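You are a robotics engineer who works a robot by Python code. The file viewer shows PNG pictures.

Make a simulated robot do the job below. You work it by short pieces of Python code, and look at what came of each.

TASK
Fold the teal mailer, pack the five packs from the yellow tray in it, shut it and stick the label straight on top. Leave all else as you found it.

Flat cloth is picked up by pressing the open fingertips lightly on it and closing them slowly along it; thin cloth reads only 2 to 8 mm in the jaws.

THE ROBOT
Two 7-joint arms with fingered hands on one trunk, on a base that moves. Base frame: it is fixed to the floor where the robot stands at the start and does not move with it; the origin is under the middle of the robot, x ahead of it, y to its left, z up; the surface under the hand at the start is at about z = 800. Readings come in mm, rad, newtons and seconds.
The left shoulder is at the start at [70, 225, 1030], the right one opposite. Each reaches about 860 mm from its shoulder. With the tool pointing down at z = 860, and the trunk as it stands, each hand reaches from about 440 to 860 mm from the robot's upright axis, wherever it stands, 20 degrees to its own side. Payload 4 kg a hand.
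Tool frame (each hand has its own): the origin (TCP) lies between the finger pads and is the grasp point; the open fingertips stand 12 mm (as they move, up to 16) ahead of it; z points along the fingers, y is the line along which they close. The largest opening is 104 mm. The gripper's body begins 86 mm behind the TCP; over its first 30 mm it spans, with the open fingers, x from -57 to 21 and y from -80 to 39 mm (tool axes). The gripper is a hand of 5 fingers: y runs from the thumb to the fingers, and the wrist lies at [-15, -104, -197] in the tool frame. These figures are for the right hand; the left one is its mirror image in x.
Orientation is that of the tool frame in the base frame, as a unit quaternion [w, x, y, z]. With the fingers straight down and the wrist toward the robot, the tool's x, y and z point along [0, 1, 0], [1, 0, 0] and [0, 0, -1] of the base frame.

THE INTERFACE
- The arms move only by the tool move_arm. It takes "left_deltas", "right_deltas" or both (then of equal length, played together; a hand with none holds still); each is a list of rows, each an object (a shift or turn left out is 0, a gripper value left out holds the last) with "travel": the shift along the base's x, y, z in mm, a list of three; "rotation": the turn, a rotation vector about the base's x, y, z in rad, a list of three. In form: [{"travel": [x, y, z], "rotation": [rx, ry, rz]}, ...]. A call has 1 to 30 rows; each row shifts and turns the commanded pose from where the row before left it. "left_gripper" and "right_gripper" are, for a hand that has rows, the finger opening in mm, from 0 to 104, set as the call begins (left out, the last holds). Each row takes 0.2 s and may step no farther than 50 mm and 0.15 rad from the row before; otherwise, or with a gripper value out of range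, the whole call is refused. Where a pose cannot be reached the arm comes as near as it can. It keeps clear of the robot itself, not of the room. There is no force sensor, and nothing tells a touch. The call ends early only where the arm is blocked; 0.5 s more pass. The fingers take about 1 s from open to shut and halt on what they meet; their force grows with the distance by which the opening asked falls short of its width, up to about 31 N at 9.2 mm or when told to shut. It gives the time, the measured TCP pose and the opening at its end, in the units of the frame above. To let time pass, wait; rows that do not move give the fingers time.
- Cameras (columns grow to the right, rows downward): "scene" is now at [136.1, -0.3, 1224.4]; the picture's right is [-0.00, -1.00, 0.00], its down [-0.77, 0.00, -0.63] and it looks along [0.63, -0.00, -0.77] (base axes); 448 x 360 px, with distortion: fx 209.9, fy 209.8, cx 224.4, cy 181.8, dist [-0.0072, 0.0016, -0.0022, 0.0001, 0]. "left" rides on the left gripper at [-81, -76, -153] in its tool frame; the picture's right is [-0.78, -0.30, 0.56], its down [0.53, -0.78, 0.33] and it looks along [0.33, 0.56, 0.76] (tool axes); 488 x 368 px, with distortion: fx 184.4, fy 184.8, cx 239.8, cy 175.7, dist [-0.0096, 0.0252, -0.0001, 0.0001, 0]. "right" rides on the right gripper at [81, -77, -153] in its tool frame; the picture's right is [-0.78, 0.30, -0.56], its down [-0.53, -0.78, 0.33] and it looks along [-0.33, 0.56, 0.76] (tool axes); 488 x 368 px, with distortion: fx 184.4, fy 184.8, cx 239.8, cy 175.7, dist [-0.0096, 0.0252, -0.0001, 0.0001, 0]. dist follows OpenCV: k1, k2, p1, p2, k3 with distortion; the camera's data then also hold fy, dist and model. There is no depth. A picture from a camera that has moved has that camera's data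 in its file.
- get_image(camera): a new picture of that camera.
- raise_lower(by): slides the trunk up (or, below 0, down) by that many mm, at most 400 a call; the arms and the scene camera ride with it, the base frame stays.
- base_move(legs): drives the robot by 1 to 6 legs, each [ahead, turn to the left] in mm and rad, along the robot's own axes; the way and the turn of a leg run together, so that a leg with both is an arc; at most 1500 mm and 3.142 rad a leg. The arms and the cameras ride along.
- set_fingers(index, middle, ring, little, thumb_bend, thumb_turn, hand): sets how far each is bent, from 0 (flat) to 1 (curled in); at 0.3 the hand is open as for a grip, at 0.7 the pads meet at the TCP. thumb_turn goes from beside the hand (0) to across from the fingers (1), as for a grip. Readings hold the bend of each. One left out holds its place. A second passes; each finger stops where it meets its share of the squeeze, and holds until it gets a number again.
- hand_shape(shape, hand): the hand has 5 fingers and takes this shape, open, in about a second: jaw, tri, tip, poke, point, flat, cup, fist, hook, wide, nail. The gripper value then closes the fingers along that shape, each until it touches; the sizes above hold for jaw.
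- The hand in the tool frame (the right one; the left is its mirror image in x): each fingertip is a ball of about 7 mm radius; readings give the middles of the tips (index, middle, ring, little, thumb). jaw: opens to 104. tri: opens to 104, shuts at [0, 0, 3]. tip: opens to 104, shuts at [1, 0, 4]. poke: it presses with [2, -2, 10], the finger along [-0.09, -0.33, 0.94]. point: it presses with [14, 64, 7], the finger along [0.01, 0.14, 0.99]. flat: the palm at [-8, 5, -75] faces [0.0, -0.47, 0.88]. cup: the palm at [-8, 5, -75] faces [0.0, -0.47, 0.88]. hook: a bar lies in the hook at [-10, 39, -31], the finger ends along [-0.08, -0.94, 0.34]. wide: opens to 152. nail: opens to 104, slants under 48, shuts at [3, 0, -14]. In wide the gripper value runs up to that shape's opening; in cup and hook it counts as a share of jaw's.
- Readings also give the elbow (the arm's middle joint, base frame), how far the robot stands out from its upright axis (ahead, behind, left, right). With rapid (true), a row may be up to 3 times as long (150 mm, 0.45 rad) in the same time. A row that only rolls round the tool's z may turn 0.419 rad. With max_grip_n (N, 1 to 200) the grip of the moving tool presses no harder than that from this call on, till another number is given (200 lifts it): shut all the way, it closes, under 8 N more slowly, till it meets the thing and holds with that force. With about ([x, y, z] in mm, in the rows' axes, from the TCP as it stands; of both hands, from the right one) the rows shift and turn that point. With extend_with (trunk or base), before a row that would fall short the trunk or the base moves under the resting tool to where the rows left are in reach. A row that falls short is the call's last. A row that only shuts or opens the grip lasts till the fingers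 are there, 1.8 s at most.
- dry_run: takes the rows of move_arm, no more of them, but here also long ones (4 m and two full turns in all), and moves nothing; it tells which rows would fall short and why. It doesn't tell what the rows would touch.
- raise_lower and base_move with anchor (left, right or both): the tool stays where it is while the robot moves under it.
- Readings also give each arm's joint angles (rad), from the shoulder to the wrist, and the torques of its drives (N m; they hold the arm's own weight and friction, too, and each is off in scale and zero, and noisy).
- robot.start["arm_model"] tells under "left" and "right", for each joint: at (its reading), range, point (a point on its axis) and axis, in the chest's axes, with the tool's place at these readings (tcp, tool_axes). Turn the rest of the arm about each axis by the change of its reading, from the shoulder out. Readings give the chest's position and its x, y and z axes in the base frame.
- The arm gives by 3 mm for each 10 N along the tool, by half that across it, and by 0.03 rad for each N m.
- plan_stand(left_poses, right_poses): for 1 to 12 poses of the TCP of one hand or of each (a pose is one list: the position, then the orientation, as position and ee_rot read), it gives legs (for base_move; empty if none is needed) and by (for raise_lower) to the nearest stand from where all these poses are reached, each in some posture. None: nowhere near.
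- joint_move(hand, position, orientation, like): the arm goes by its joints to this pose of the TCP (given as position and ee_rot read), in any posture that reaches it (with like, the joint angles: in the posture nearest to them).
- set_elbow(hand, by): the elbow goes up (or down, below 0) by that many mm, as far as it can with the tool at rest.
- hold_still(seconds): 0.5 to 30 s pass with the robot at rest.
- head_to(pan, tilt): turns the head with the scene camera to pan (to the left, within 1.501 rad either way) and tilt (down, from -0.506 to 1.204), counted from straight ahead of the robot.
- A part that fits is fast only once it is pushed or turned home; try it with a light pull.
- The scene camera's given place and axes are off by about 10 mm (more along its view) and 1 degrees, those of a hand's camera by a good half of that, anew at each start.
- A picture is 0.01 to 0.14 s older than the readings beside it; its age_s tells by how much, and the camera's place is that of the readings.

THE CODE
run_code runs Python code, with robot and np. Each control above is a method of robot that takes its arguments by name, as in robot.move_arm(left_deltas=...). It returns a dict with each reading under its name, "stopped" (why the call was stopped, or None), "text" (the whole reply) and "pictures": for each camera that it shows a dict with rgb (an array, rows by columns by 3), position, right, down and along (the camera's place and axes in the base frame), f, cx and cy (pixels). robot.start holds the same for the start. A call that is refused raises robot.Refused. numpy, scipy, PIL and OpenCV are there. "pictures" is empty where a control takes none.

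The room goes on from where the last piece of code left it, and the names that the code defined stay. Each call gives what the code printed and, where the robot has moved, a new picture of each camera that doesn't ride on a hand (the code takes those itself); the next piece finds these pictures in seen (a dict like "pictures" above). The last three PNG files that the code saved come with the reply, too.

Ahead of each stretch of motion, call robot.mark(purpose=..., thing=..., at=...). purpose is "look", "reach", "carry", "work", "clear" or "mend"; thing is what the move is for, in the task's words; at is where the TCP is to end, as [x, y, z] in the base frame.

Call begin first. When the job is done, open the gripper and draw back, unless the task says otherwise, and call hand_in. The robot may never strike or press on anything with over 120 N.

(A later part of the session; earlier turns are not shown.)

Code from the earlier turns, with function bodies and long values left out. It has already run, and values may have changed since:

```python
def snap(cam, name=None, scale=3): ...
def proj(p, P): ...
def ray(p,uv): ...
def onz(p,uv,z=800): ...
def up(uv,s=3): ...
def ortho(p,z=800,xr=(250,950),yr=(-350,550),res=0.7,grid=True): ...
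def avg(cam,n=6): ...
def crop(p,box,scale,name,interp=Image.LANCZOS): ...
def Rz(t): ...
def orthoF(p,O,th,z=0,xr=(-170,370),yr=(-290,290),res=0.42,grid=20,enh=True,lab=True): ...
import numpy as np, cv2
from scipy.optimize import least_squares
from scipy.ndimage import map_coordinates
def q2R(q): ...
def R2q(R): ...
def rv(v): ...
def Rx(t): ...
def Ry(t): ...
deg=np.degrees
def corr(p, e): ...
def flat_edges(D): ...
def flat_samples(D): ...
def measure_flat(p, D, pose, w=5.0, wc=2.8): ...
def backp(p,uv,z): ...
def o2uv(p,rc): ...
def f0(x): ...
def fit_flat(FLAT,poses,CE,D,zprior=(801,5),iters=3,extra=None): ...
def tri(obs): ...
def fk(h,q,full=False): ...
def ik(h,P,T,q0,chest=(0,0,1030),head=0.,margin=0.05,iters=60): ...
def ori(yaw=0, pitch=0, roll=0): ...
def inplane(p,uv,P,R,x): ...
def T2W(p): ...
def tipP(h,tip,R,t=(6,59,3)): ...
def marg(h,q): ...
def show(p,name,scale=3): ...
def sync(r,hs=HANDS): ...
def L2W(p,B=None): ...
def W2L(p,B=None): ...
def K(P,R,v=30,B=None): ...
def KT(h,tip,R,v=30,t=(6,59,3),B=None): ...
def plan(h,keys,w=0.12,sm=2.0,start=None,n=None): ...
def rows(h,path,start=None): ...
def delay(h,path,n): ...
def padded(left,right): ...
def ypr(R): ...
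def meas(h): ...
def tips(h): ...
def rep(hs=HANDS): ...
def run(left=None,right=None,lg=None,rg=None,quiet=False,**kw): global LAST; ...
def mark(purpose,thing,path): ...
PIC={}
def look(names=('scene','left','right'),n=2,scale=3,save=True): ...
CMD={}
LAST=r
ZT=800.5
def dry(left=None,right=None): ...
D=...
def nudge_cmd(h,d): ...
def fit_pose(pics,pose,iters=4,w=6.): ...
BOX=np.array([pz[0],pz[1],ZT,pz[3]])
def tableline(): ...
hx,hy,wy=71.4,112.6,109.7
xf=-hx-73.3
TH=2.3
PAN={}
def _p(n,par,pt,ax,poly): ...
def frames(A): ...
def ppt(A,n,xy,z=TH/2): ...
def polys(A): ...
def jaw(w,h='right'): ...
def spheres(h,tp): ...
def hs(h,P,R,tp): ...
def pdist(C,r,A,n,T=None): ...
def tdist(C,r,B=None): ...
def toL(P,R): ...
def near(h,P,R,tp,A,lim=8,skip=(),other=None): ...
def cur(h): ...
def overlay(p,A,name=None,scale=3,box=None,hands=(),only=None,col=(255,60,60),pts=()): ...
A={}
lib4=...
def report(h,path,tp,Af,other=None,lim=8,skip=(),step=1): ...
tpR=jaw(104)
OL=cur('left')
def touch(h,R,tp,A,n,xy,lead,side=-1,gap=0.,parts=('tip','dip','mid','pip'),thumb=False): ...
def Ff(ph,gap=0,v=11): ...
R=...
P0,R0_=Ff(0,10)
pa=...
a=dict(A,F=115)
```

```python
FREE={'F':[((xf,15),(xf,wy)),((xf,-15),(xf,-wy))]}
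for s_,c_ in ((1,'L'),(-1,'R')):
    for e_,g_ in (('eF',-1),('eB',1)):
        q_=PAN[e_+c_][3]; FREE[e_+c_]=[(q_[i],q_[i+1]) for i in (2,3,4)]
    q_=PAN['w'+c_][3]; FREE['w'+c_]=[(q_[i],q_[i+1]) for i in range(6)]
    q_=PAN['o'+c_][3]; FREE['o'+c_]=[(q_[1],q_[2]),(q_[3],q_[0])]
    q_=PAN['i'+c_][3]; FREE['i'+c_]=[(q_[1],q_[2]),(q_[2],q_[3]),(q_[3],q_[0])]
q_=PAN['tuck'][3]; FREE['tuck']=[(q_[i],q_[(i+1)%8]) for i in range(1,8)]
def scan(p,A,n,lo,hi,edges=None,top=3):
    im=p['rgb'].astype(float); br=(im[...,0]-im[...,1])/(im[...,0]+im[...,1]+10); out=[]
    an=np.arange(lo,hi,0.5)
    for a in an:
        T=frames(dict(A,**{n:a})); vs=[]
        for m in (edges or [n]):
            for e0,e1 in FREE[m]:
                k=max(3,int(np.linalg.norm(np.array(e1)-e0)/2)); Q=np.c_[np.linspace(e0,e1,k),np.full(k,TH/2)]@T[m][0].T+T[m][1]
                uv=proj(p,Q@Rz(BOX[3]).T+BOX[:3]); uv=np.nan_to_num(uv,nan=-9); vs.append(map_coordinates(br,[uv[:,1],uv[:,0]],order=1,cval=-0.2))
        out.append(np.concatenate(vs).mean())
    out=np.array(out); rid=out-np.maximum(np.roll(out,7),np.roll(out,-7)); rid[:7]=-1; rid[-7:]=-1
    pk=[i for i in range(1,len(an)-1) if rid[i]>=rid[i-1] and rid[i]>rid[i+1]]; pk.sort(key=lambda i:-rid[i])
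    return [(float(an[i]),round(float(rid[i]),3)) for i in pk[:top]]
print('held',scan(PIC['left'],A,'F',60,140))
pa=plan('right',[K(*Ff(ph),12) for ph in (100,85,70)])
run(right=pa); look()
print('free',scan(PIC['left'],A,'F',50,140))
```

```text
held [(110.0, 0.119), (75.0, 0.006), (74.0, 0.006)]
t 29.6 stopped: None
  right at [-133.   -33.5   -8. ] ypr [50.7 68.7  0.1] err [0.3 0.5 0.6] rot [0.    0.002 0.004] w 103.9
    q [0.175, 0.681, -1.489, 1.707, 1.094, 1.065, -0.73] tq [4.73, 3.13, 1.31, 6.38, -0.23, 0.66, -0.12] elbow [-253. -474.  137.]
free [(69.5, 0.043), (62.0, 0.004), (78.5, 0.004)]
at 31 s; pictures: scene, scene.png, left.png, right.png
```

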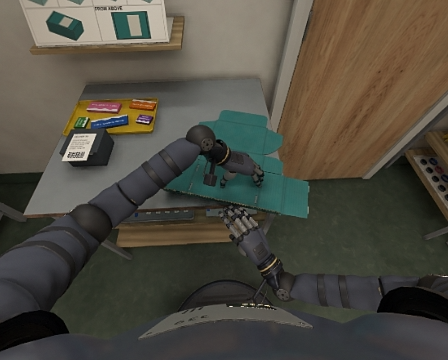

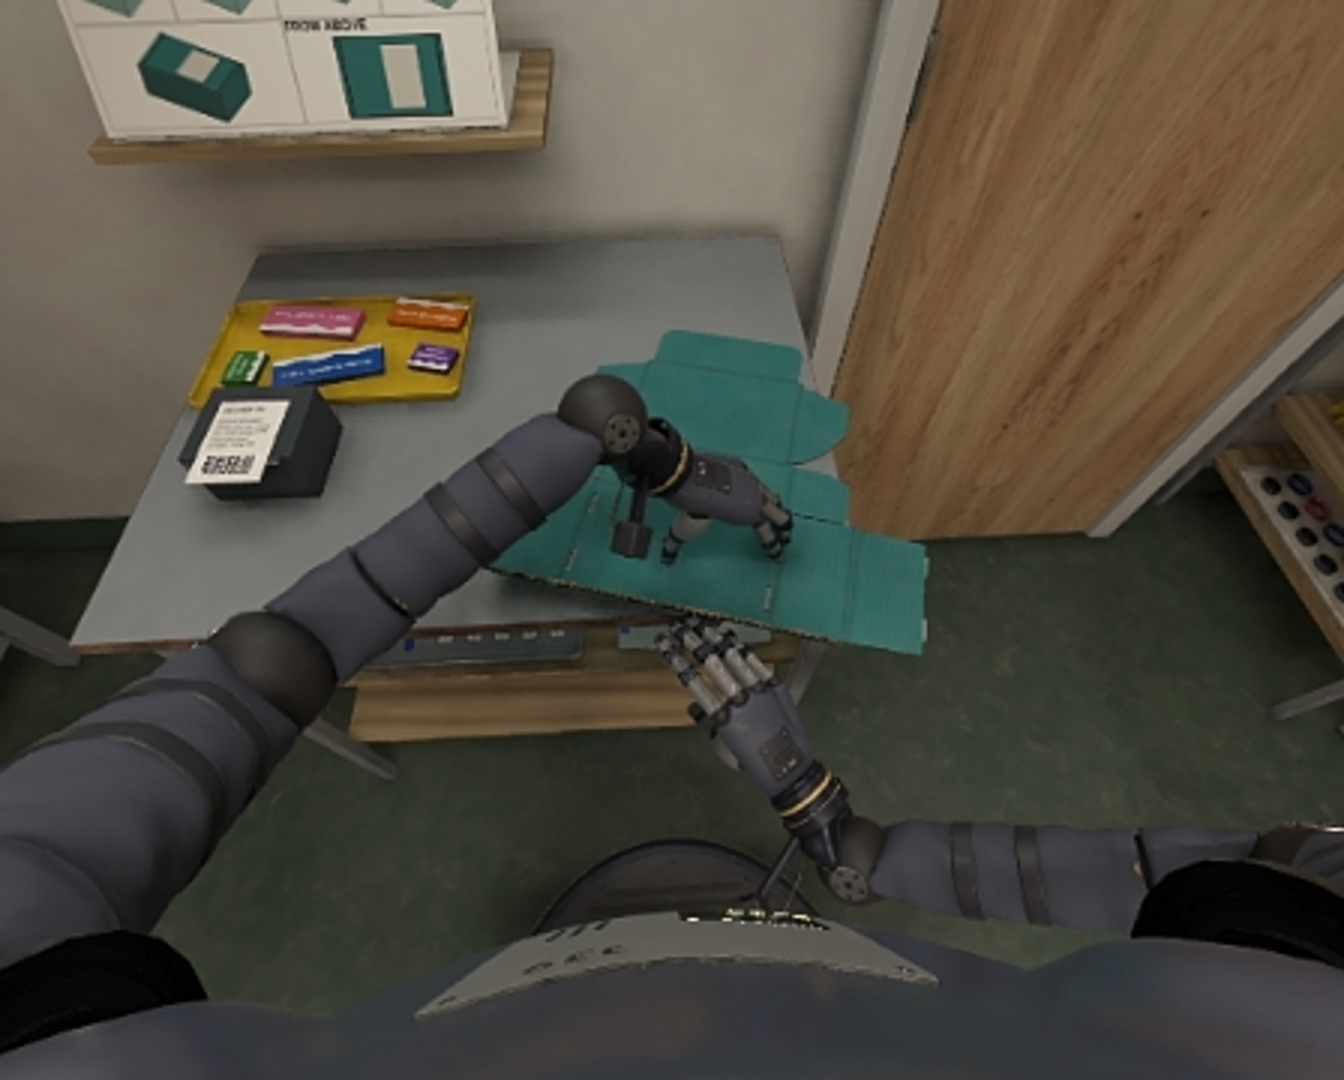

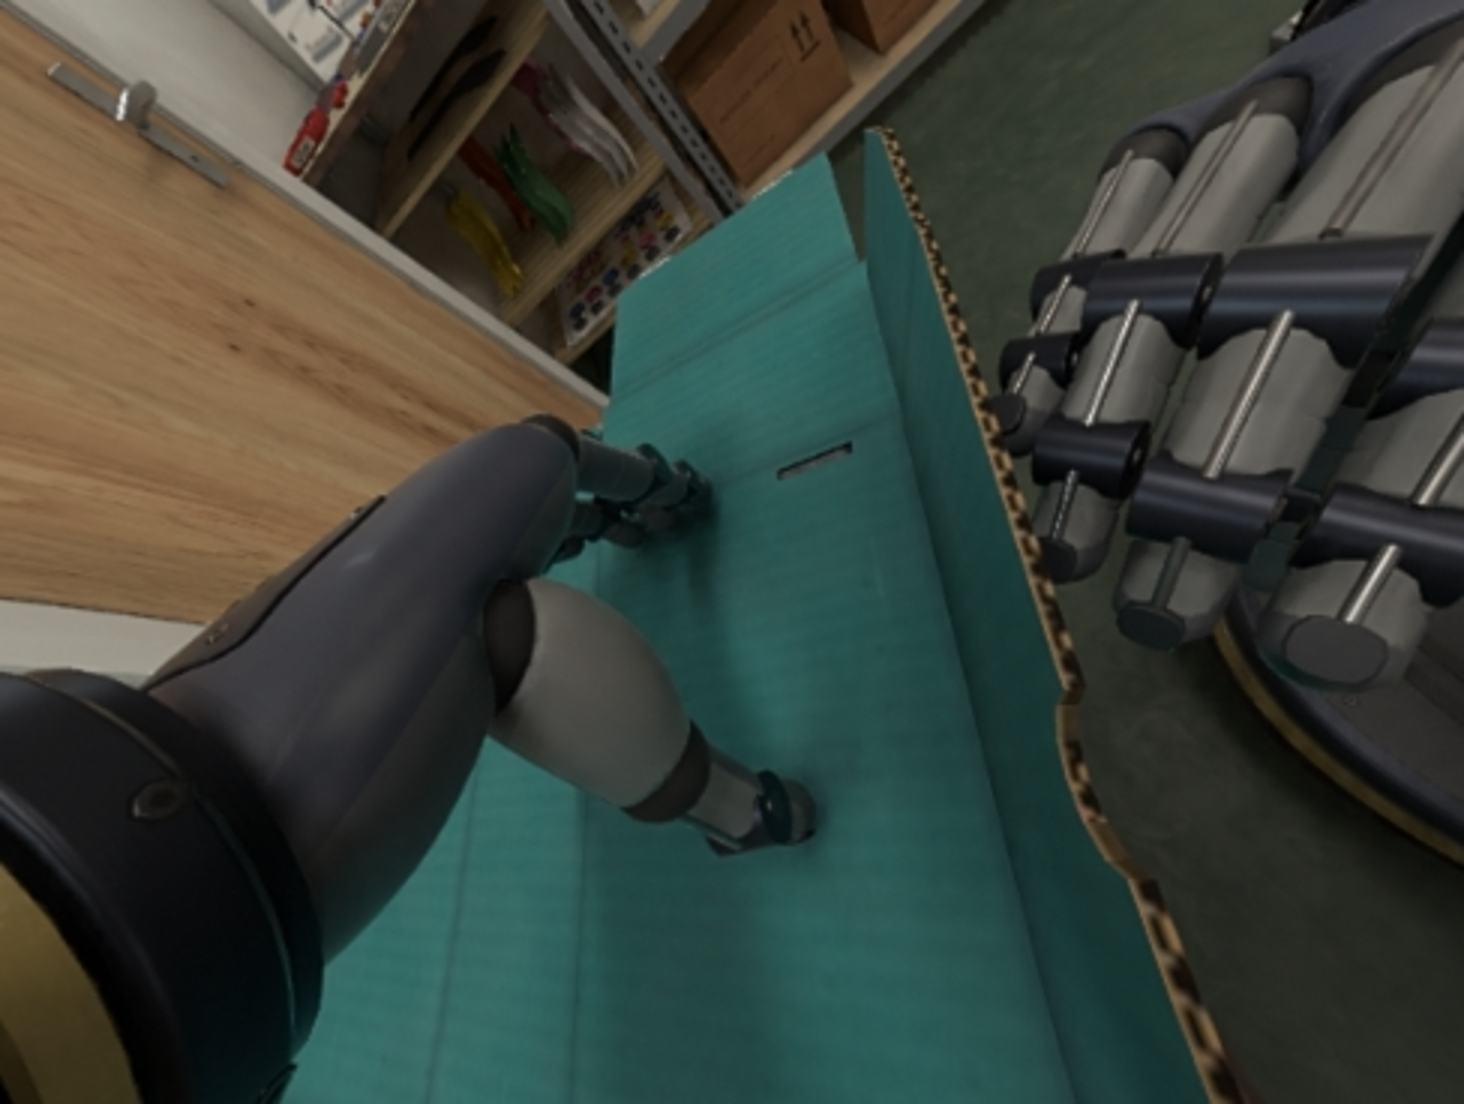

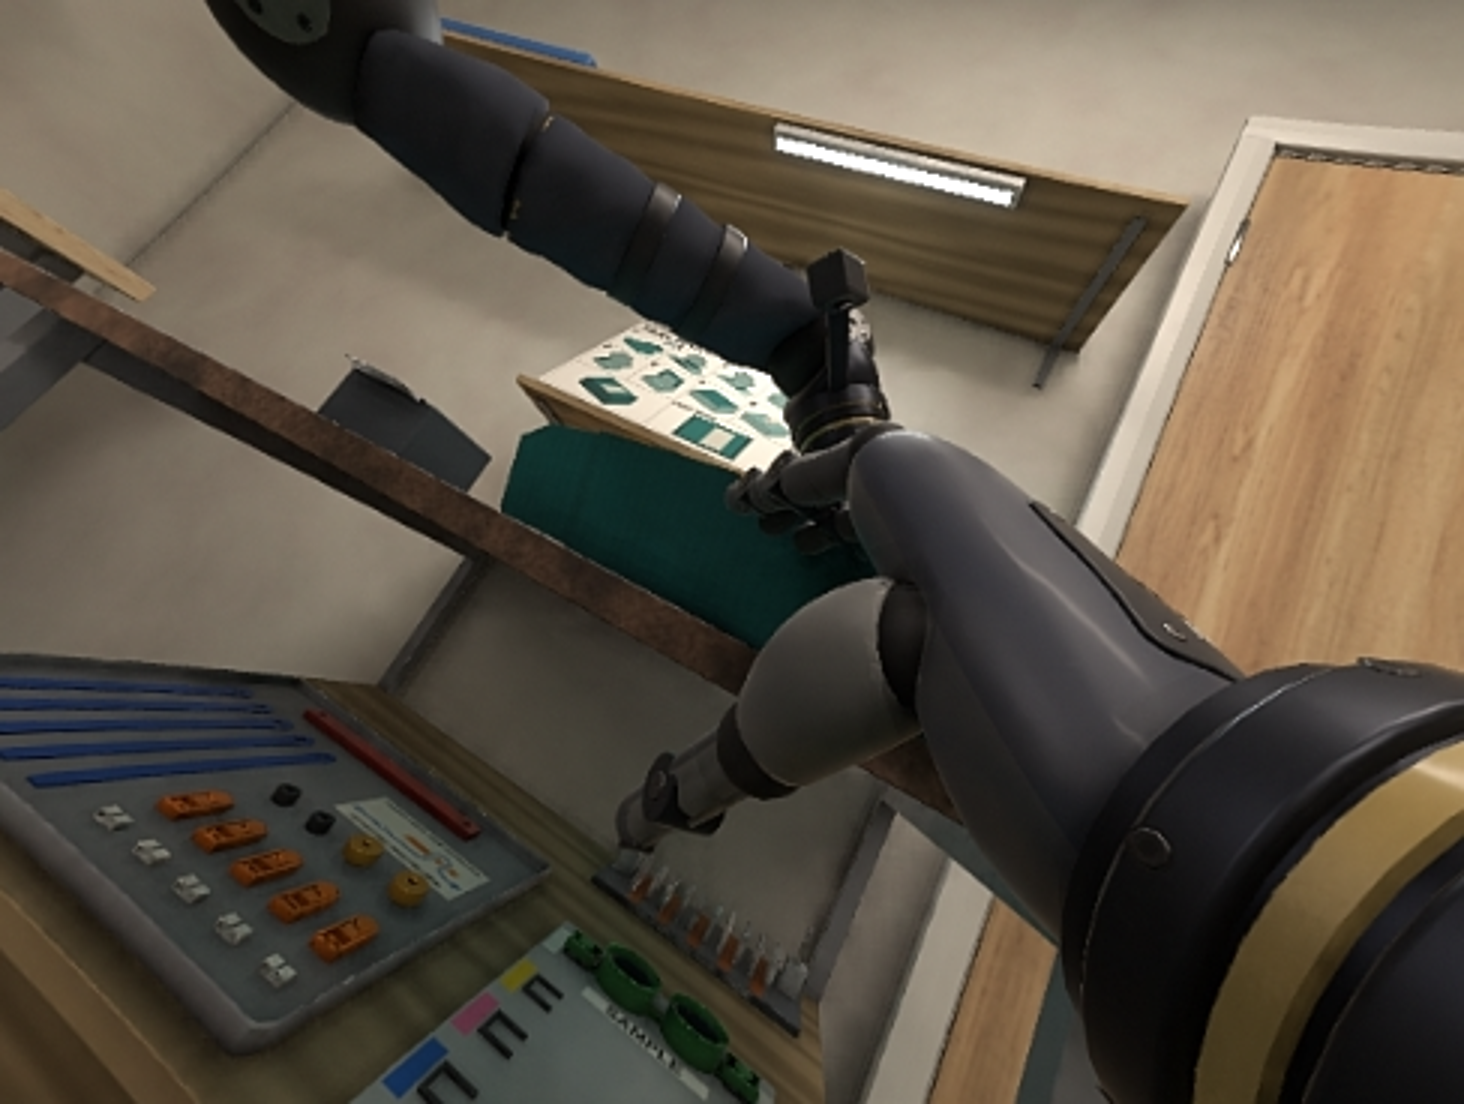

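```python
pa=plan('right',[K(*Ff(ph),12) for ph in (58,45)])
run(right=pa); look(('left',)); rep(('left',)); print(LAST['left_fingertips'],LAST['left_bend'])
print('free',scan(PIC['left'],A,'F',30,140))
```

```text
t 34.6 stopped: None
  right at [-146.7  -27.3  -25.9] ypr [49.5 74.7 -0. ] err [-0.4  1.7  0.1] rot [-0.002  0.001 -0.002] w 103.9
    q [0.152, 0.581, -1.508, 1.532, 0.988, 1.22, -0.66] tq [4.98, 2.5, 0.72, 6.31, -0.33, 0.65, 0.0] elbow [-266. -448.  118.]
t 34.6 stopped: None
  left at [  2.2 -50.2  12.1] ypr [-76.2   0.8   0.3] err [-0.5 -0.9  2.1] rot [ 0.005 -0.004 -0.005] w 94.2
    q [0.735, 0.22, -0.991, 1.504, 1.11, -1.22, -0.656] tq [16.36, -2.48, 4.32, 4.65, 0.12, 0.2, -0.04] elbow [-252.  247.  168.]
[[-6.1, 58.7, 2.6], [11.9, 59.8, 2.8], [28.3, 59.6, 0.7], [43.4, 57.0, -18.9], [-0.7, -56.3, 3.0]] [0.3, 0.3, 0.3, 0.3, 0.38, 0.97]
free [(62.0, 0.04), (79.0, 0.007), (86.0, 0.002)]
at 35 s; pictures: scene, left.png
```

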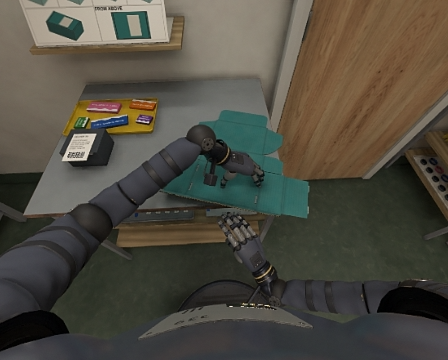

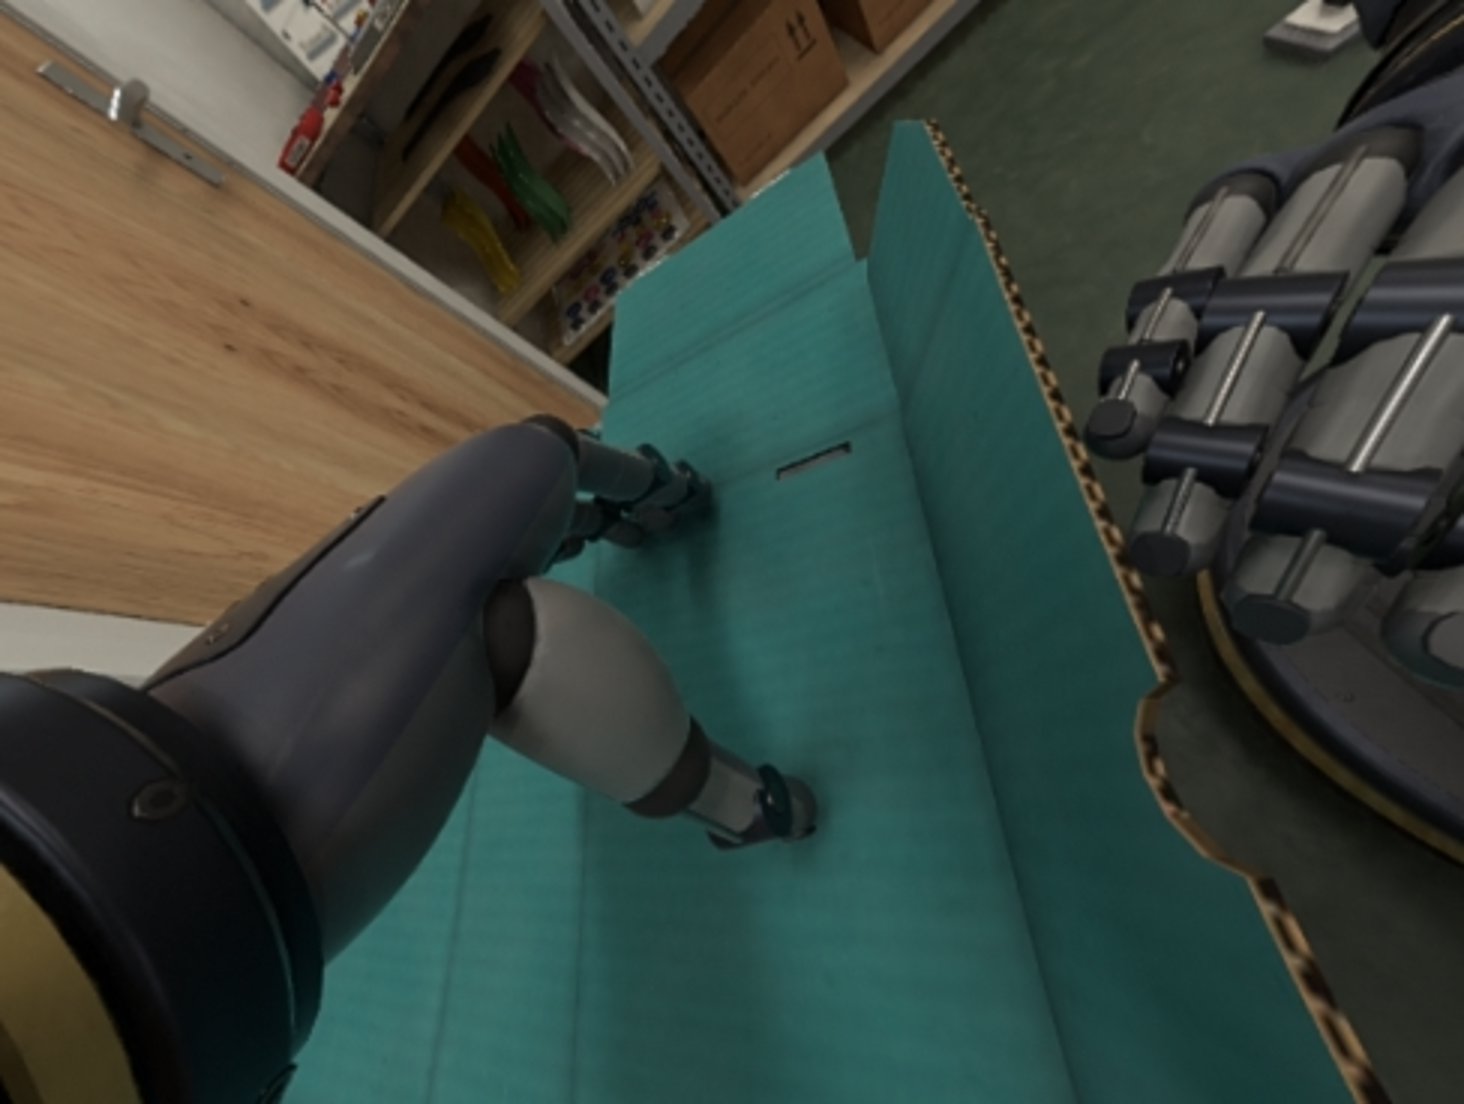

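```python
def refit(pics,use,pose=None,iters=4,w=5.):
    # box pose from the edges and creases of panels that still lie flat; use(x,y,kind) picks them
    pose=np.array([BOX[0],BOX[1],802.7,BOX[3]]) if pose is None else np.array(pose,float)
    sm=flat_samples(D); Aa=np.array([q[1] for q in sm]); N=np.array([q[2] for q in sm])
    for it in range(iters):
        M=[[m for m in measure_flat(p,D,pose,w=w,wc=4 if it<2 else 2.8) if use(*Aa[m[0]],sm[m[0]][0])] for p in pics]
        Ws=[(backp(p,[q[1] for q in m],pose[2]),[q[0] for q in m],p) for p,m in zip(pics,M) if m]
        def f(x):
            return np.concatenate([((((W-np.r_[x[:2],0])@Rz(x[2]))[:,:2]-Aa[i])*N[i]).sum(1)/(np.linalg.norm(W-p['position'],axis=1)/p['f']) for W,i,p in Ws])
        s=least_squares(f,pose[[0,1,3]],loss='soft_l1',f_scale=0.5,x_scale=[1,1,0.005]); pose[[0,1,3]]=s.x
    B=np.array([pose[0],pose[1],ZT,pose[3]])
    print('n',[len(m) for m in M],'rms',np.sqrt(np.mean(s.fun**2)).round(2),'shift',W2L(B[:3]).round(1),'turn',deg(B[3]-BOX[3]).round(2)); return B
look(('scene','left'),save=False)
BOX=refit([PIC['scene'],PIC['left']],lambda x,y,k:x>-70.5)
print('free',scan(PIC['left'],A,'F',30,140))
A['F']=61
def Ff(ph,gap=0):
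    R=ori(np.interp(ph,[0,90,145],[48,50,46]),np.interp(ph,[0,40,100,145],[80,76,62,42]))
    return touch('right',R,tpR,dict(A,F=ph),'F',(-hx-53,-45),2,gap=gap),R
PL1=(np.array([36,22,10.]),ori(-90,1)); OL=hs('left',*PL1,jaw(104,'left'))
for ph in (60,90,115,130,143,155):
    a=dict(A,F=ph); P,R=Ff(ph)
    C,r,nm=hs('right',P,R,tpR); d=pdist(C,r,a,'F'); o=np.argsort(d)[:3]
    print(ph,P.round(),[(nm[i],round(d[i])) for i in o],near('right',P,R,tpR,a,12,('F',),OL),near('left',*PL1,jaw(104,'left'),a,15,('base',)))
Pc,Rc=toL(*CMD['left'])
pl=plan('left',[K(Pc+[0,0,12],Rc,10),K(PL1[0]+[0,0,13],PL1[1],25),K(*PL1,7)],sm=1.5)
pr=delay('right',plan('right',[K(*Ff(ph),11) for ph in np.linspace(60,143,12)]),len(pl)-1)
dry(pl,pr)
```

```text
n [107, 38] rms 0.3 shift [5.6 0.9 0. ] turn -2.36
free [(59.5, 0.088), (80.0, 0.022), (52.0, 0.008)]
60 [-140.  -41.  -14.] [('tip3', 0), ('tip2', 1), ('dip3', 4)] [] ['B~tip2 4', 'TABLE~tip4 -1']
90 [-118.  -47.    1.] [('tip2', 0), ('tip3', 0), ('dip3', 6)] [] ['B~tip2 4', 'TABLE~tip4 -1']
115 [-100.  -52.    4.] [('tip2', 0), ('tip3', 4), ('tip1', 9)] [] ['B~tip2 4', 'TABLE~tip4 -1']
130 [-91. -55.   2.] [('tip2', 0), ('tip1', 6), ('tip3', 7)] [] ['B~tip2 4', 'TABLE~tip4 -1']
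143 [-85. -57.  -1.] [('tip2', 0), ('tip1', 4), ('tip3', 10)] [] ['B~tip2 4', 'TABLE~tip4 -1']
155 [-78. -58.  -9.] [('tip2', 0), ('tip1', 2), ('tip0', 8)] [] ['B~tip2 4', 'TABLE~tip4 -1']
dry 17 rows: every row is in reach
at 39 s; pictures: scene
```

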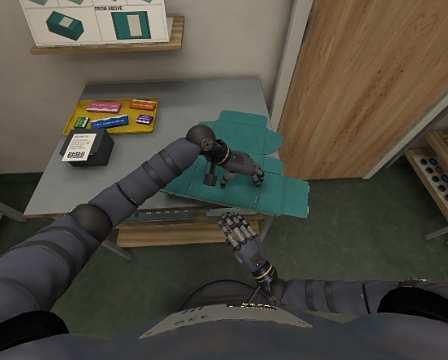

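```python
A['F']=59.5
PL1=(np.array([35,22,8.8]),ori(-90,0.5))
pl=plan('left',[K(Pc+[0,0,12],Rc,10),K(PL1[0]+[0,0,14],PL1[1],25),K(*PL1,7)],sm=1.5)
pr=delay('right',plan('right',[K(*Ff(ph),11) for ph in np.linspace(60,144,12)]),len(pl)-1)
mark("work","teal mailer, front wall",pr)
run(pl,pr); look(); print(LAST['left_fingertips'],LAST['left_bend'])
Bn=refit([PIC['scene'],PIC['left']],lambda x,y,k:x>70)
print('held',scan(PIC['left'],A,'F',100,170))
```

```text
t 42.6 stopped: None
  left at [36.2 19.6 11.6] ypr [-89.8   1.1   0.4] err [ 1.2 -2.4  2.8] rot [-0.01  -0.006  0.003] w 104.0
    q [0.866, 0.215, -0.937, 1.182, 1.381, -1.372, -1.19] tq [18.72, -0.35, 3.67, 4.38, -0.21, -0.5, -0.12] elbow [-238.  242.  198.]
  right at [-86.3 -55.5   1.2] ypr [46.8 43.   0. ] err [-2.2  1.9  2.3] rot [ 0.008 -0.007  0.012] w 103.9
    q [0.175, 0.808, -1.283, 2.073, 1.969, 0.723, -1.424] tq [5.69, 4.74, 2.62, 4.54, -0.11, 0.88, 0.13] elbow [-232. -515.  164.]
[[-6.1, 58.7, 2.6], [11.2, 59.5, 3.1], [28.3, 59.6, 0.7], [43.4, 57.0, -18.9], [-0.2, -59.6, 0.7]] [0.3, 0.29, 0.3, 0.3, 0.3, 0.97]
n [85, 26] rms 0.35 shift [ 3.8 -0.6  0. ] turn 0.11
held [(141.0, 0.112), (162.5, -0.0), (166.0, -0.0)]
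at 43 s; pictures: scene, scene.png, left.png, right.png
```

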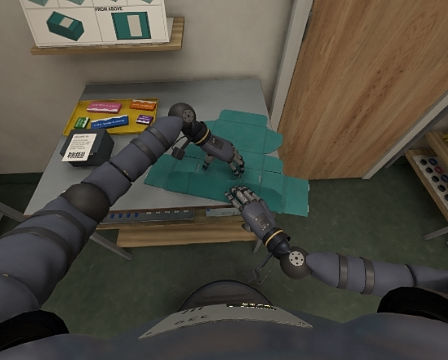

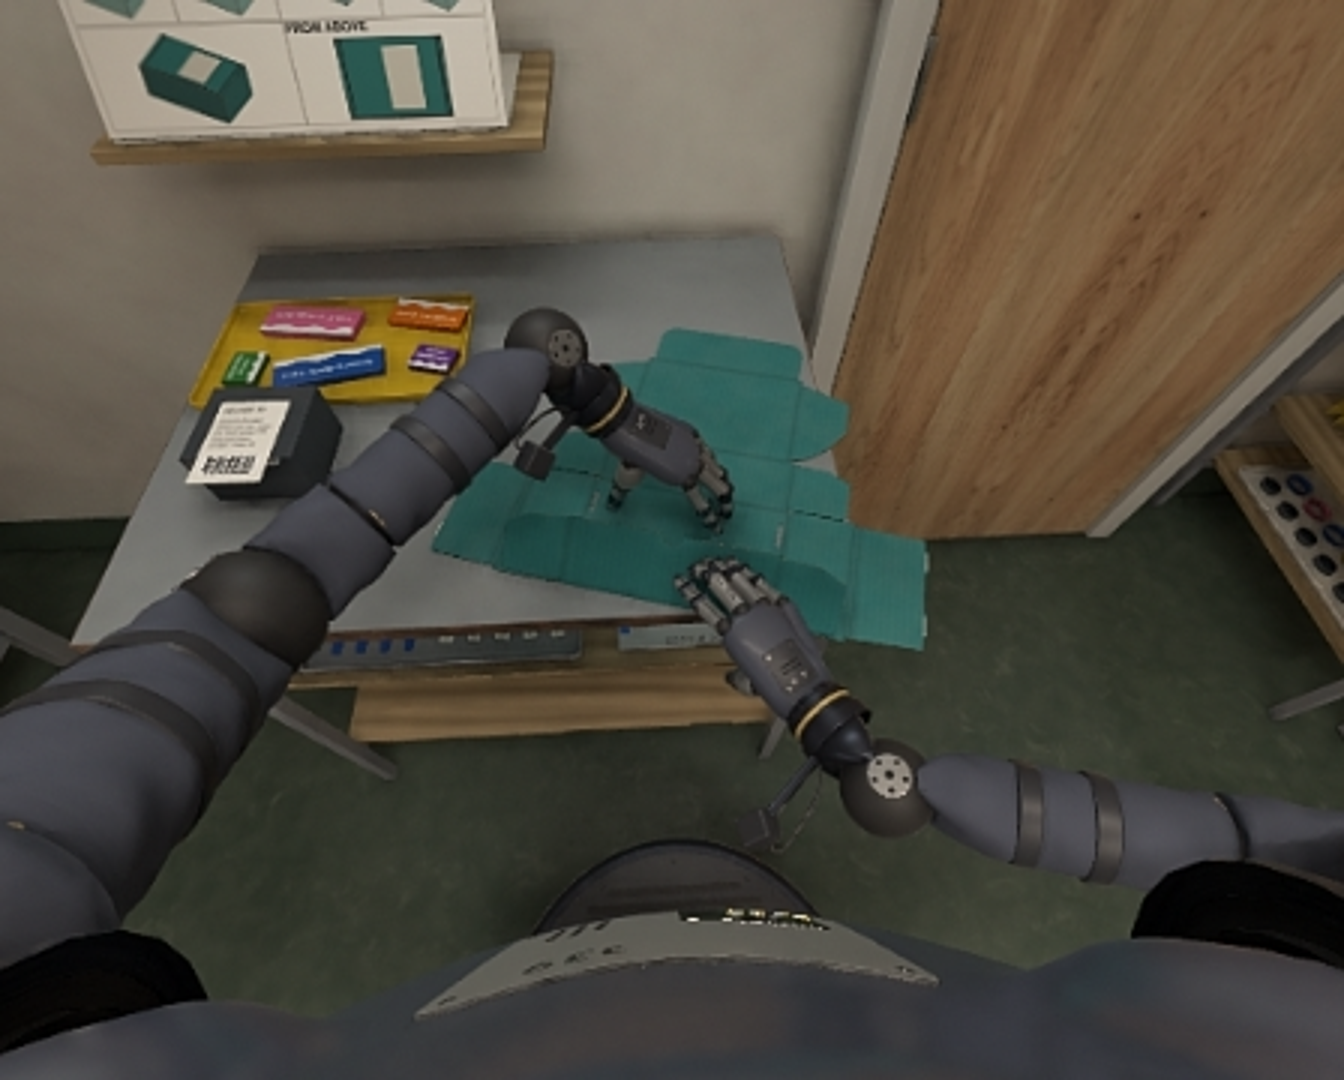

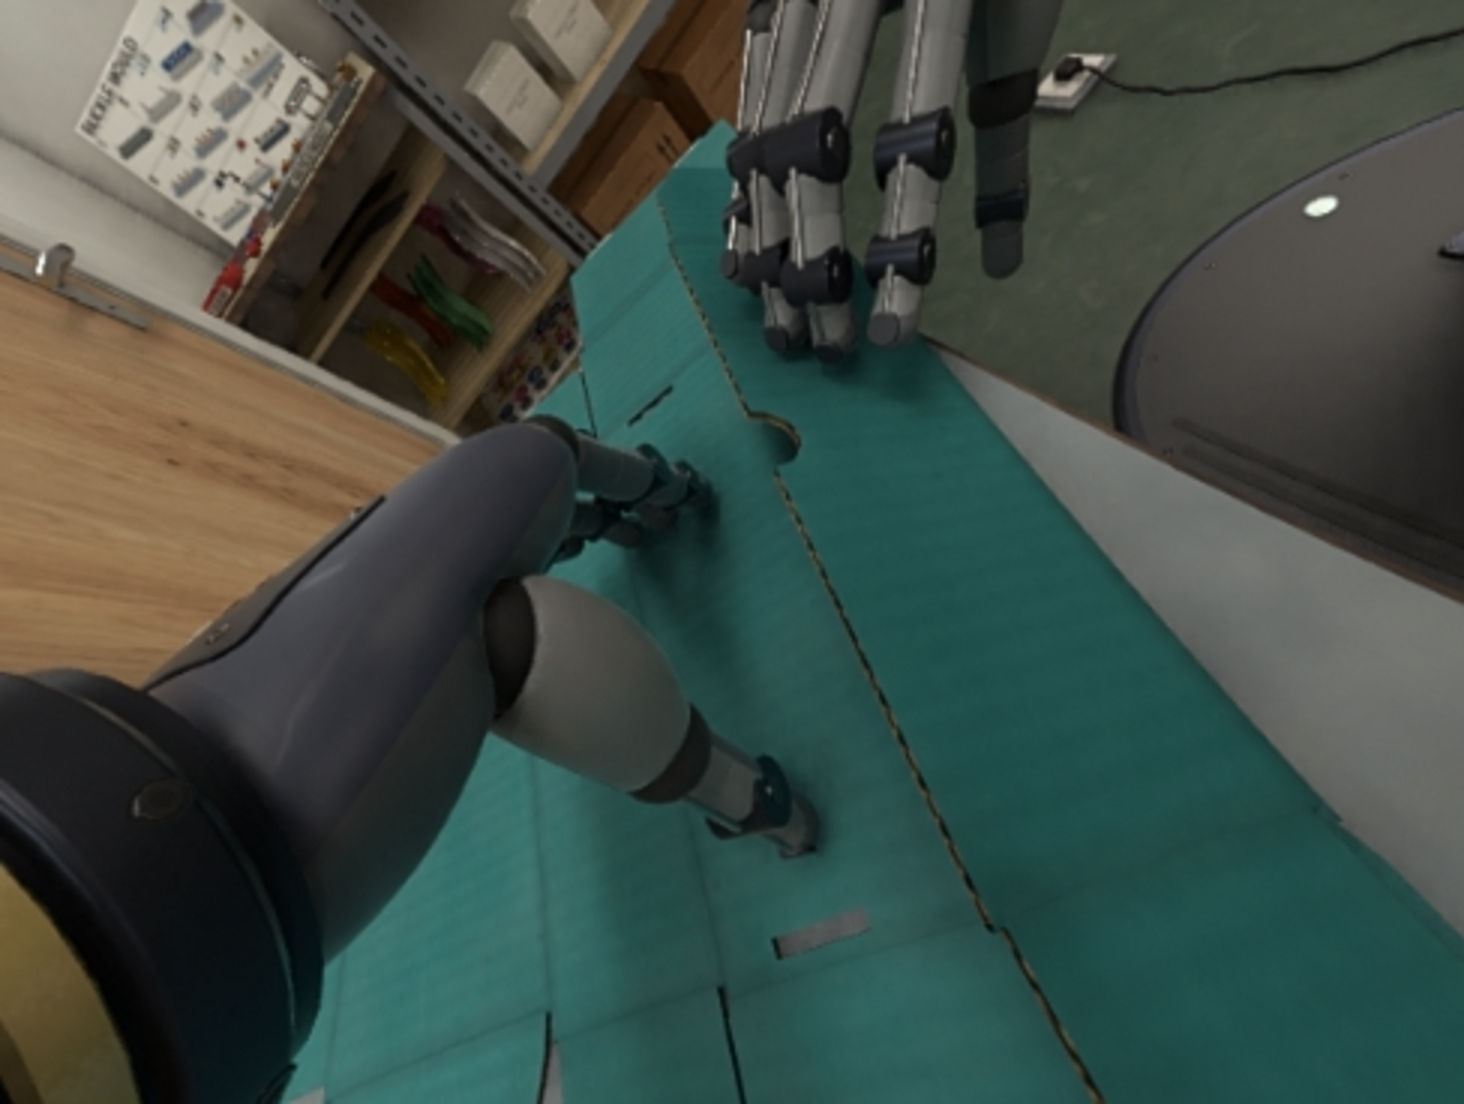

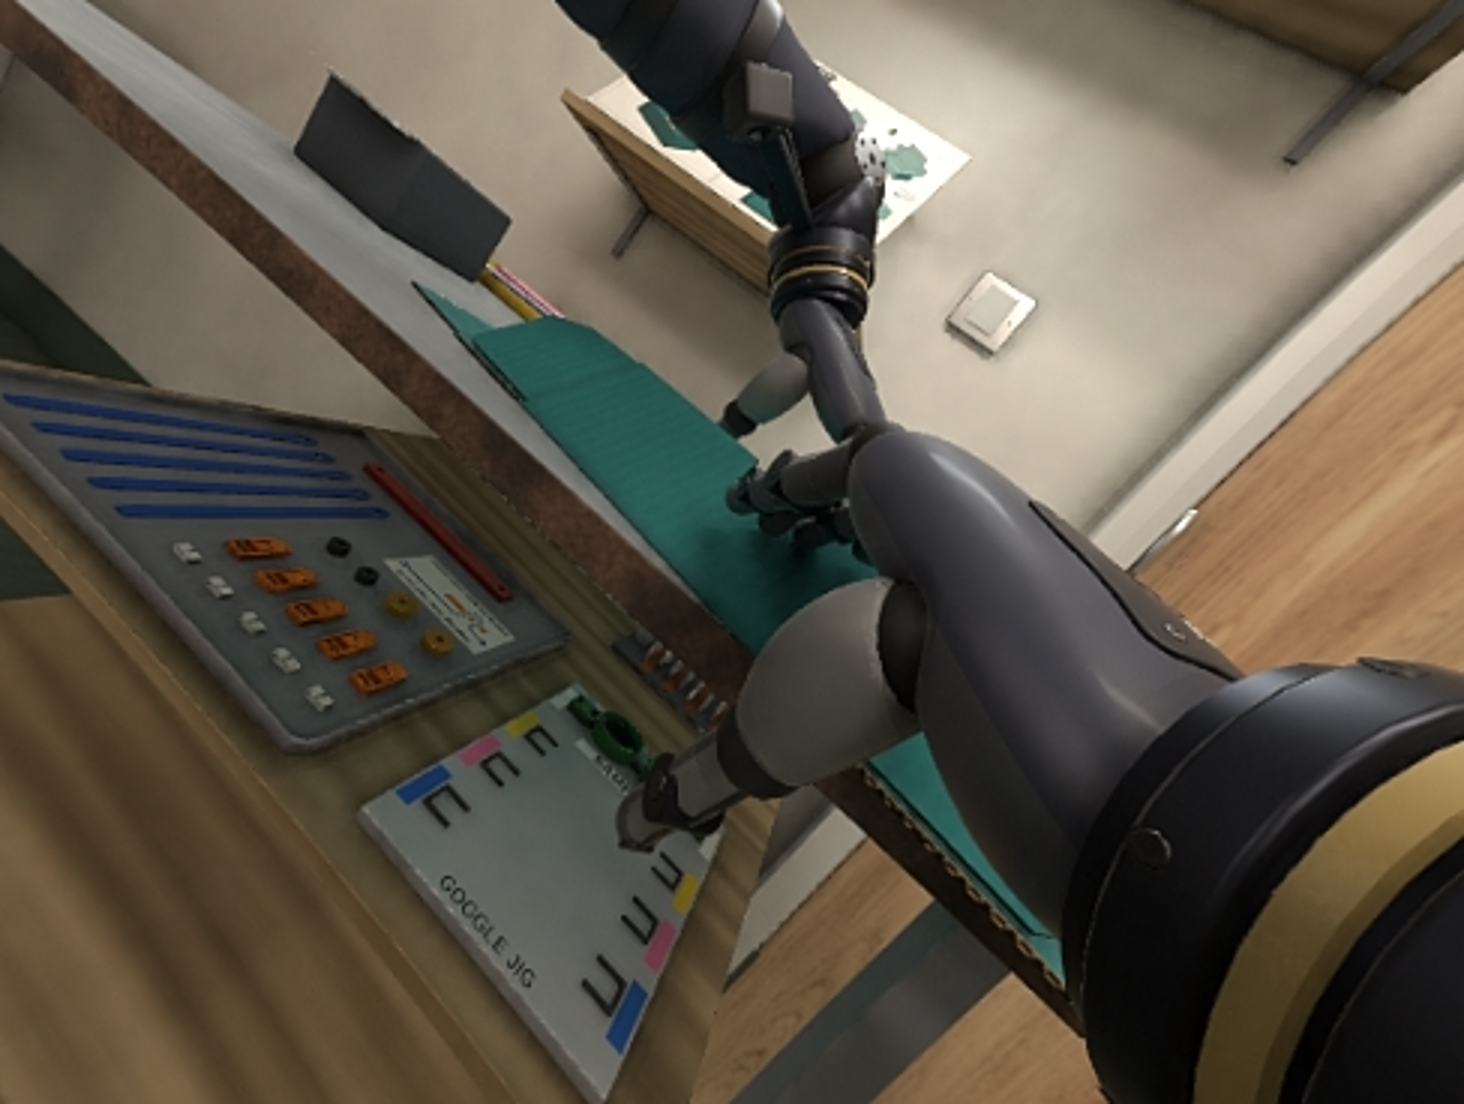

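```python
BOX=Bn; print('held',scan(PIC['left'],A,'F',100,170))
pr=plan('right',[K(*Ff(ph),14) for ph in np.linspace(130,66,7)])
run(right=pr); look(('scene','left'))
BOX=refit([PIC['scene'],PIC['left']],lambda x,y,k:x>70)
print('free',scan(PIC['left'],A,'F',50,140))
```

```text
held [(134.5, 0.141), (124.0, 0.001), (155.0, 0.0)]
t 44.5 stopped: None
  right at [-135.   -43.4   -9.2] ypr [49.7 69.8 -0.1] err [ 0.9 -0.9  0.8] rot [-0.004 -0.     0.004] w 103.9
    q [0.115, 0.656, -1.417, 1.688, 1.07, 1.077, -0.742] tq [4.15, 3.33, 0.91, 6.39, -0.23, 0.62, -0.1] elbow [-258. -482.  130.]
n [88, 24] rms 0.2 shift [ 0.1 -0.3  0. ] turn 0.03
free [(69.0, 0.088), (98.0, 0.043), (96.0, 0.02)]
at 44 s; pictures: scene, scene.png, left.png
```

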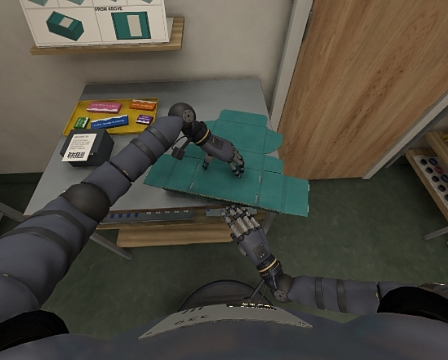

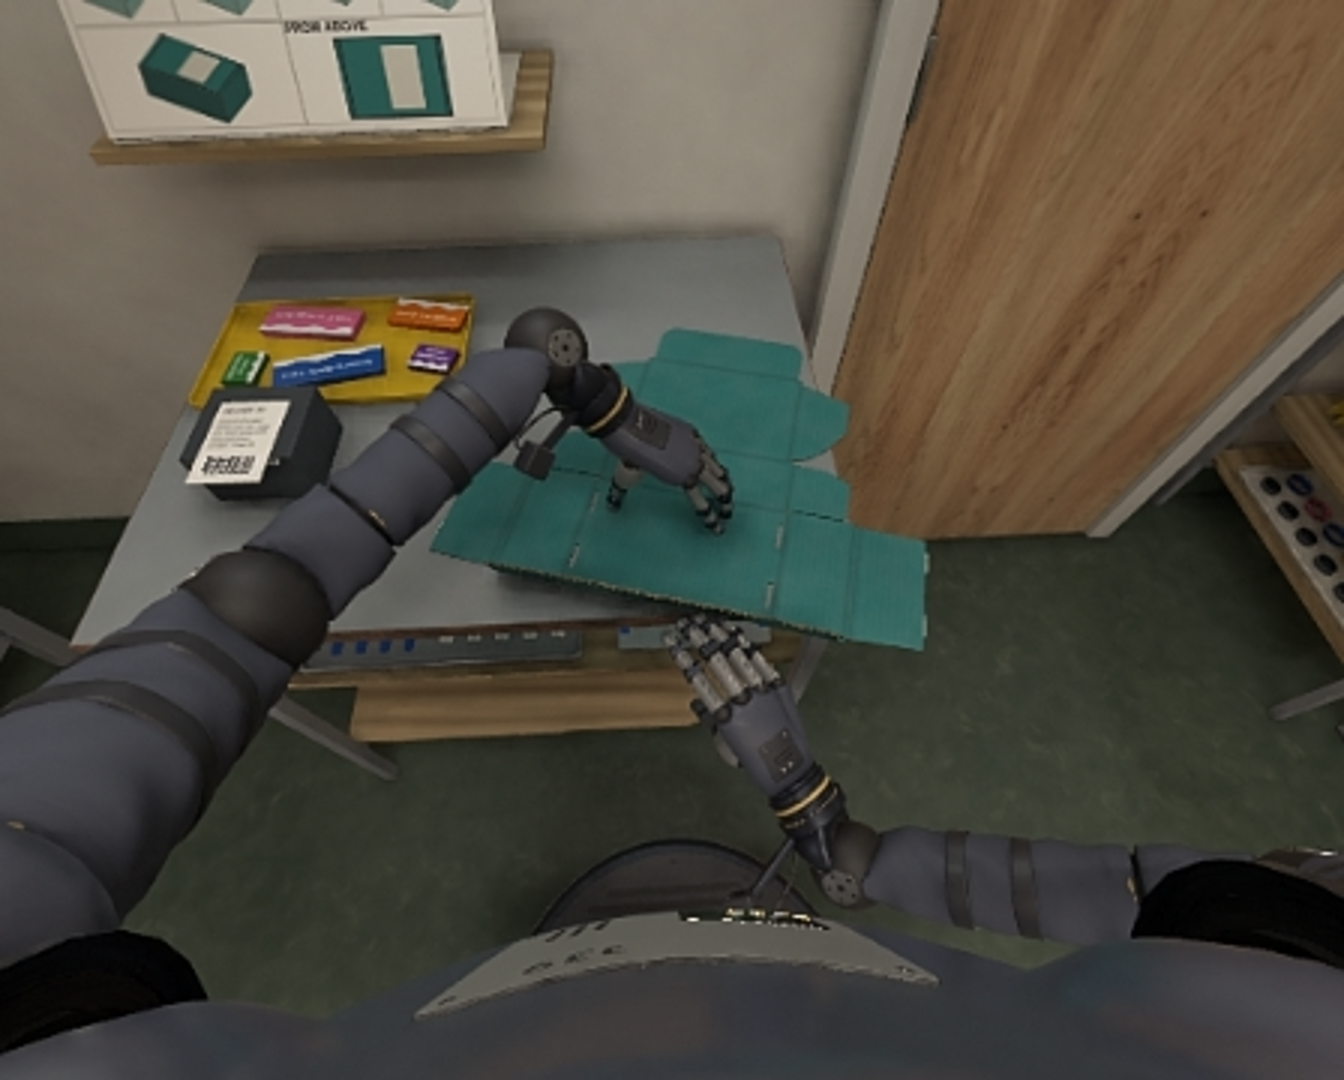

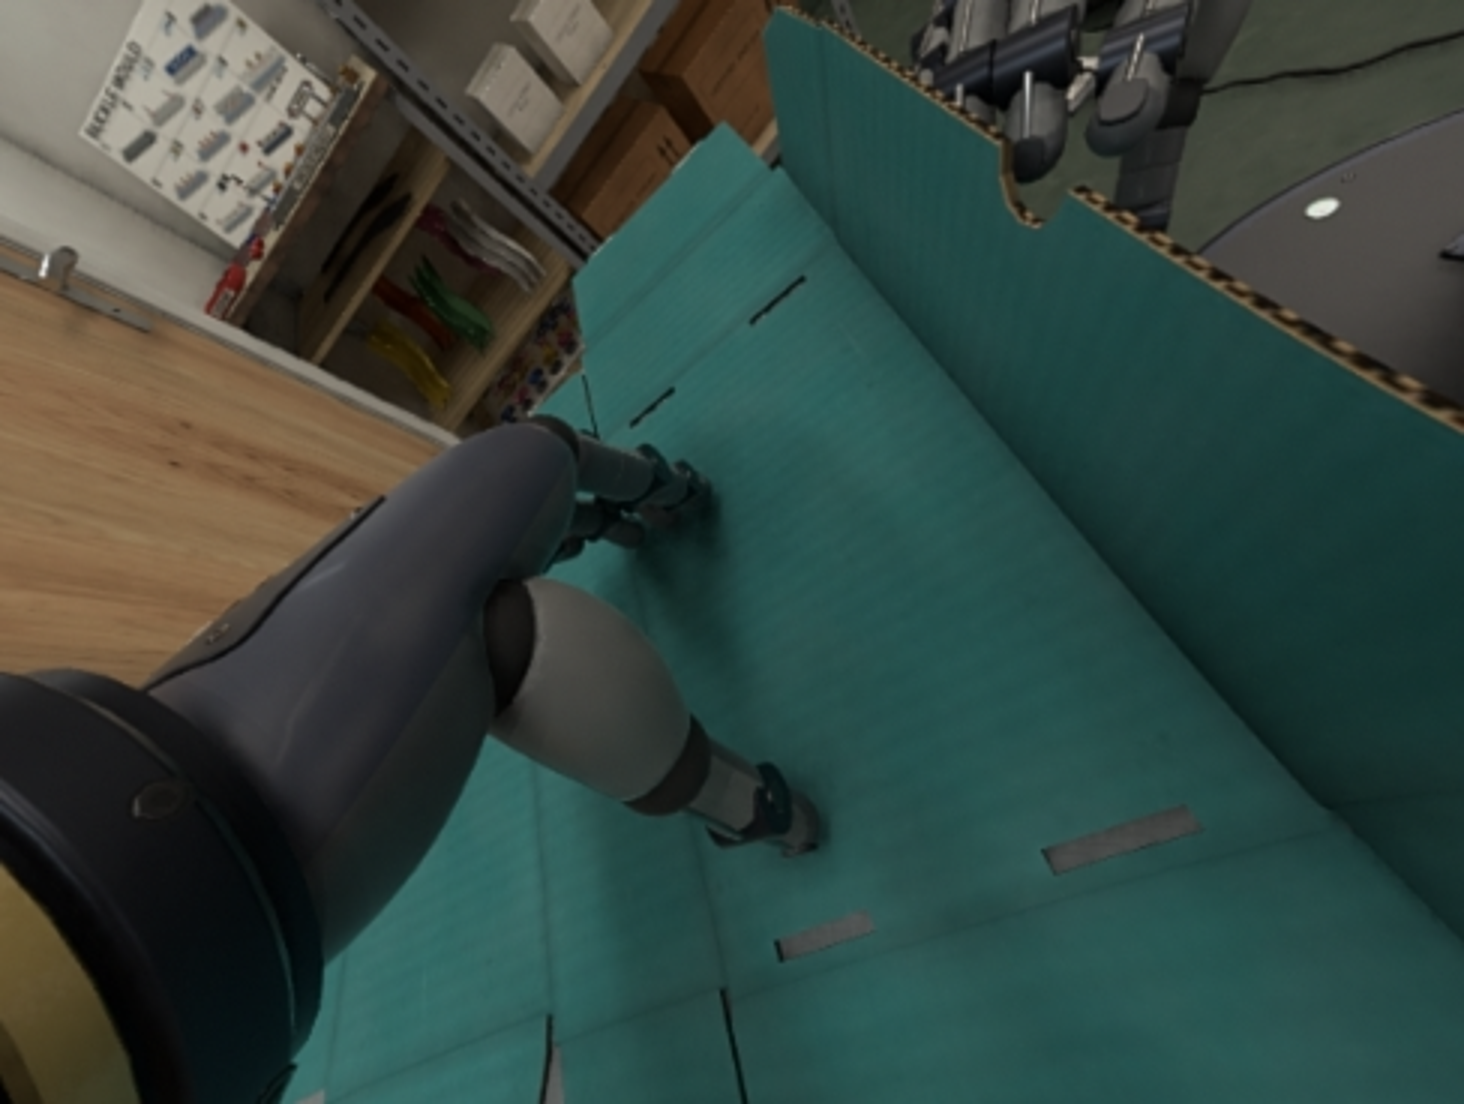

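```python
A['F']=69
def Ff(ph,gap=0):
    R=ori(np.interp(ph,[0,90,145,175],[48,50,46,44]),np.interp(ph,[0,40,100,145,175],[80,76,62,44,42]))
    return touch('right',R,tpR,dict(A,F=ph),'F',(-hx-53,np.interp(ph,[70,130],[-45,-62])),2,gap=gap),R
OL=cur('left')
for ph in (70,115,143,155,165,175):
    a=dict(A,F=ph); P,R=Ff(ph)
    C,r,nm=hs('right',P,R,tpR); d=pdist(C,r,a,'F'); o=np.argsort(d)[:3]
    print(ph,P.round(),[(nm[i],round(d[i])) for i in o],near('right',P,R,tpR,a,12,('F',),OL),near('left',*toL(*meas('left')),LAST['left_fingertips'],a,15,('base','B')))
pr=plan('right',[K(*Ff(ph),12) for ph in np.linspace(70,174,14)]); dry(right=pr)
```

```text
70 [-133.  -43.   -8.] [('tip3', 0), ('tip2', 1), ('dip3', 5)] [] ['TABLE~tip1 3']
115 [-100.  -64.    3.] [('tip2', 0), ('tip3', 4), ('tip1', 9)] [] ['TABLE~tip1 3']
143 [-84. -73.  -2.] [('tip2', 0), ('tip1', 4), ('tip3', 9)] [] ['TABLE~tip1 3']
155 [-77. -73. -10.] [('tip2', 0), ('tip1', 2), ('tip0', 7)] [] ['TABLE~tip1 3']
165 [-73. -73. -17.] [('tip1', 0), ('tip2', 0), ('tip0', 4)] ['base~tip1 11'] ['TABLE~tip1 3']
175 [-71. -73. -23.] [('tip1', 0), ('tip0', 2), ('tip2', 2)] ['base~tip1 4', 'TABLE~tip1 6', 'HAND tip2~dip0 34'] ['TABLE~tip1 3']
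dry 10 rows: every row is in reach
at 44 s; pictures: scene
```

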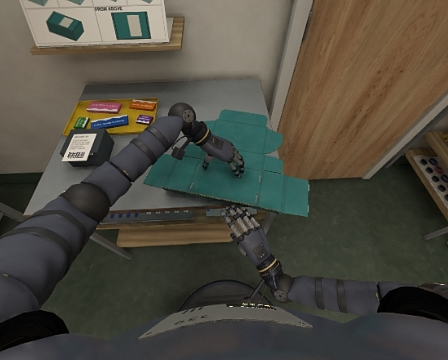

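```python
mark("work","teal mailer, front wall",pr)
run(right=pr); look(('scene','left'),n=1,save=False); Lh=PIC['left']; Sh=PIC['scene']
pr=plan('right',[K(*Ff(ph),15) for ph in np.linspace(165,72,10)])
run(right=pr); look(('scene','left')); show(Lh,'held')
BOX=refit([PIC['scene'],PIC['left']],lambda x,y,k:x>70)
print('held',scan(Lh,A,'F',130,185)); print('free',scan(PIC['left'],A,'F',50,140))
```

```text
t 47.0 stopped: None
  right at [-72.8 -70.9 -12. ] ypr [44.6 44.3 -0.7] err [-1.6  1.8 10.8] rot [ 0.018 -0.036  0.009] w 99.3
    q [0.127, 0.813, -1.22, 2.007, 1.857, 0.698, -1.312] tq [1.99, 6.71, 1.18, -1.82, 1.61, 0.25, 0.29] elbow [-247. -520.  163.]
t 49.4 stopped: None
  right at [-131.8  -44.8   -6.5] ypr [49.6 68.2  0. ] err [-0.  -0.6  0. ] rot [-0.004  0.004  0.001] w 104.0
    q [0.087, 0.674, -1.368, 1.728, 1.079, 1.019, -0.752] tq [4.81, 3.44, 0.97, 6.68, -0.2, 0.63, -0.05] elbow [-268. -490.  132.]
n [42, 11] rms 0.49 shift [-2.4  0.2  0. ] turn 1.87
held [(163.5, 0.002), (172.0, 0.002), (144.5, -0.0)]
free [(87.0, 0.083), (102.5, 0.047), (101.0, 0.014)]
at 50 s; pictures: scene, scene.png, left.png, held.png
```

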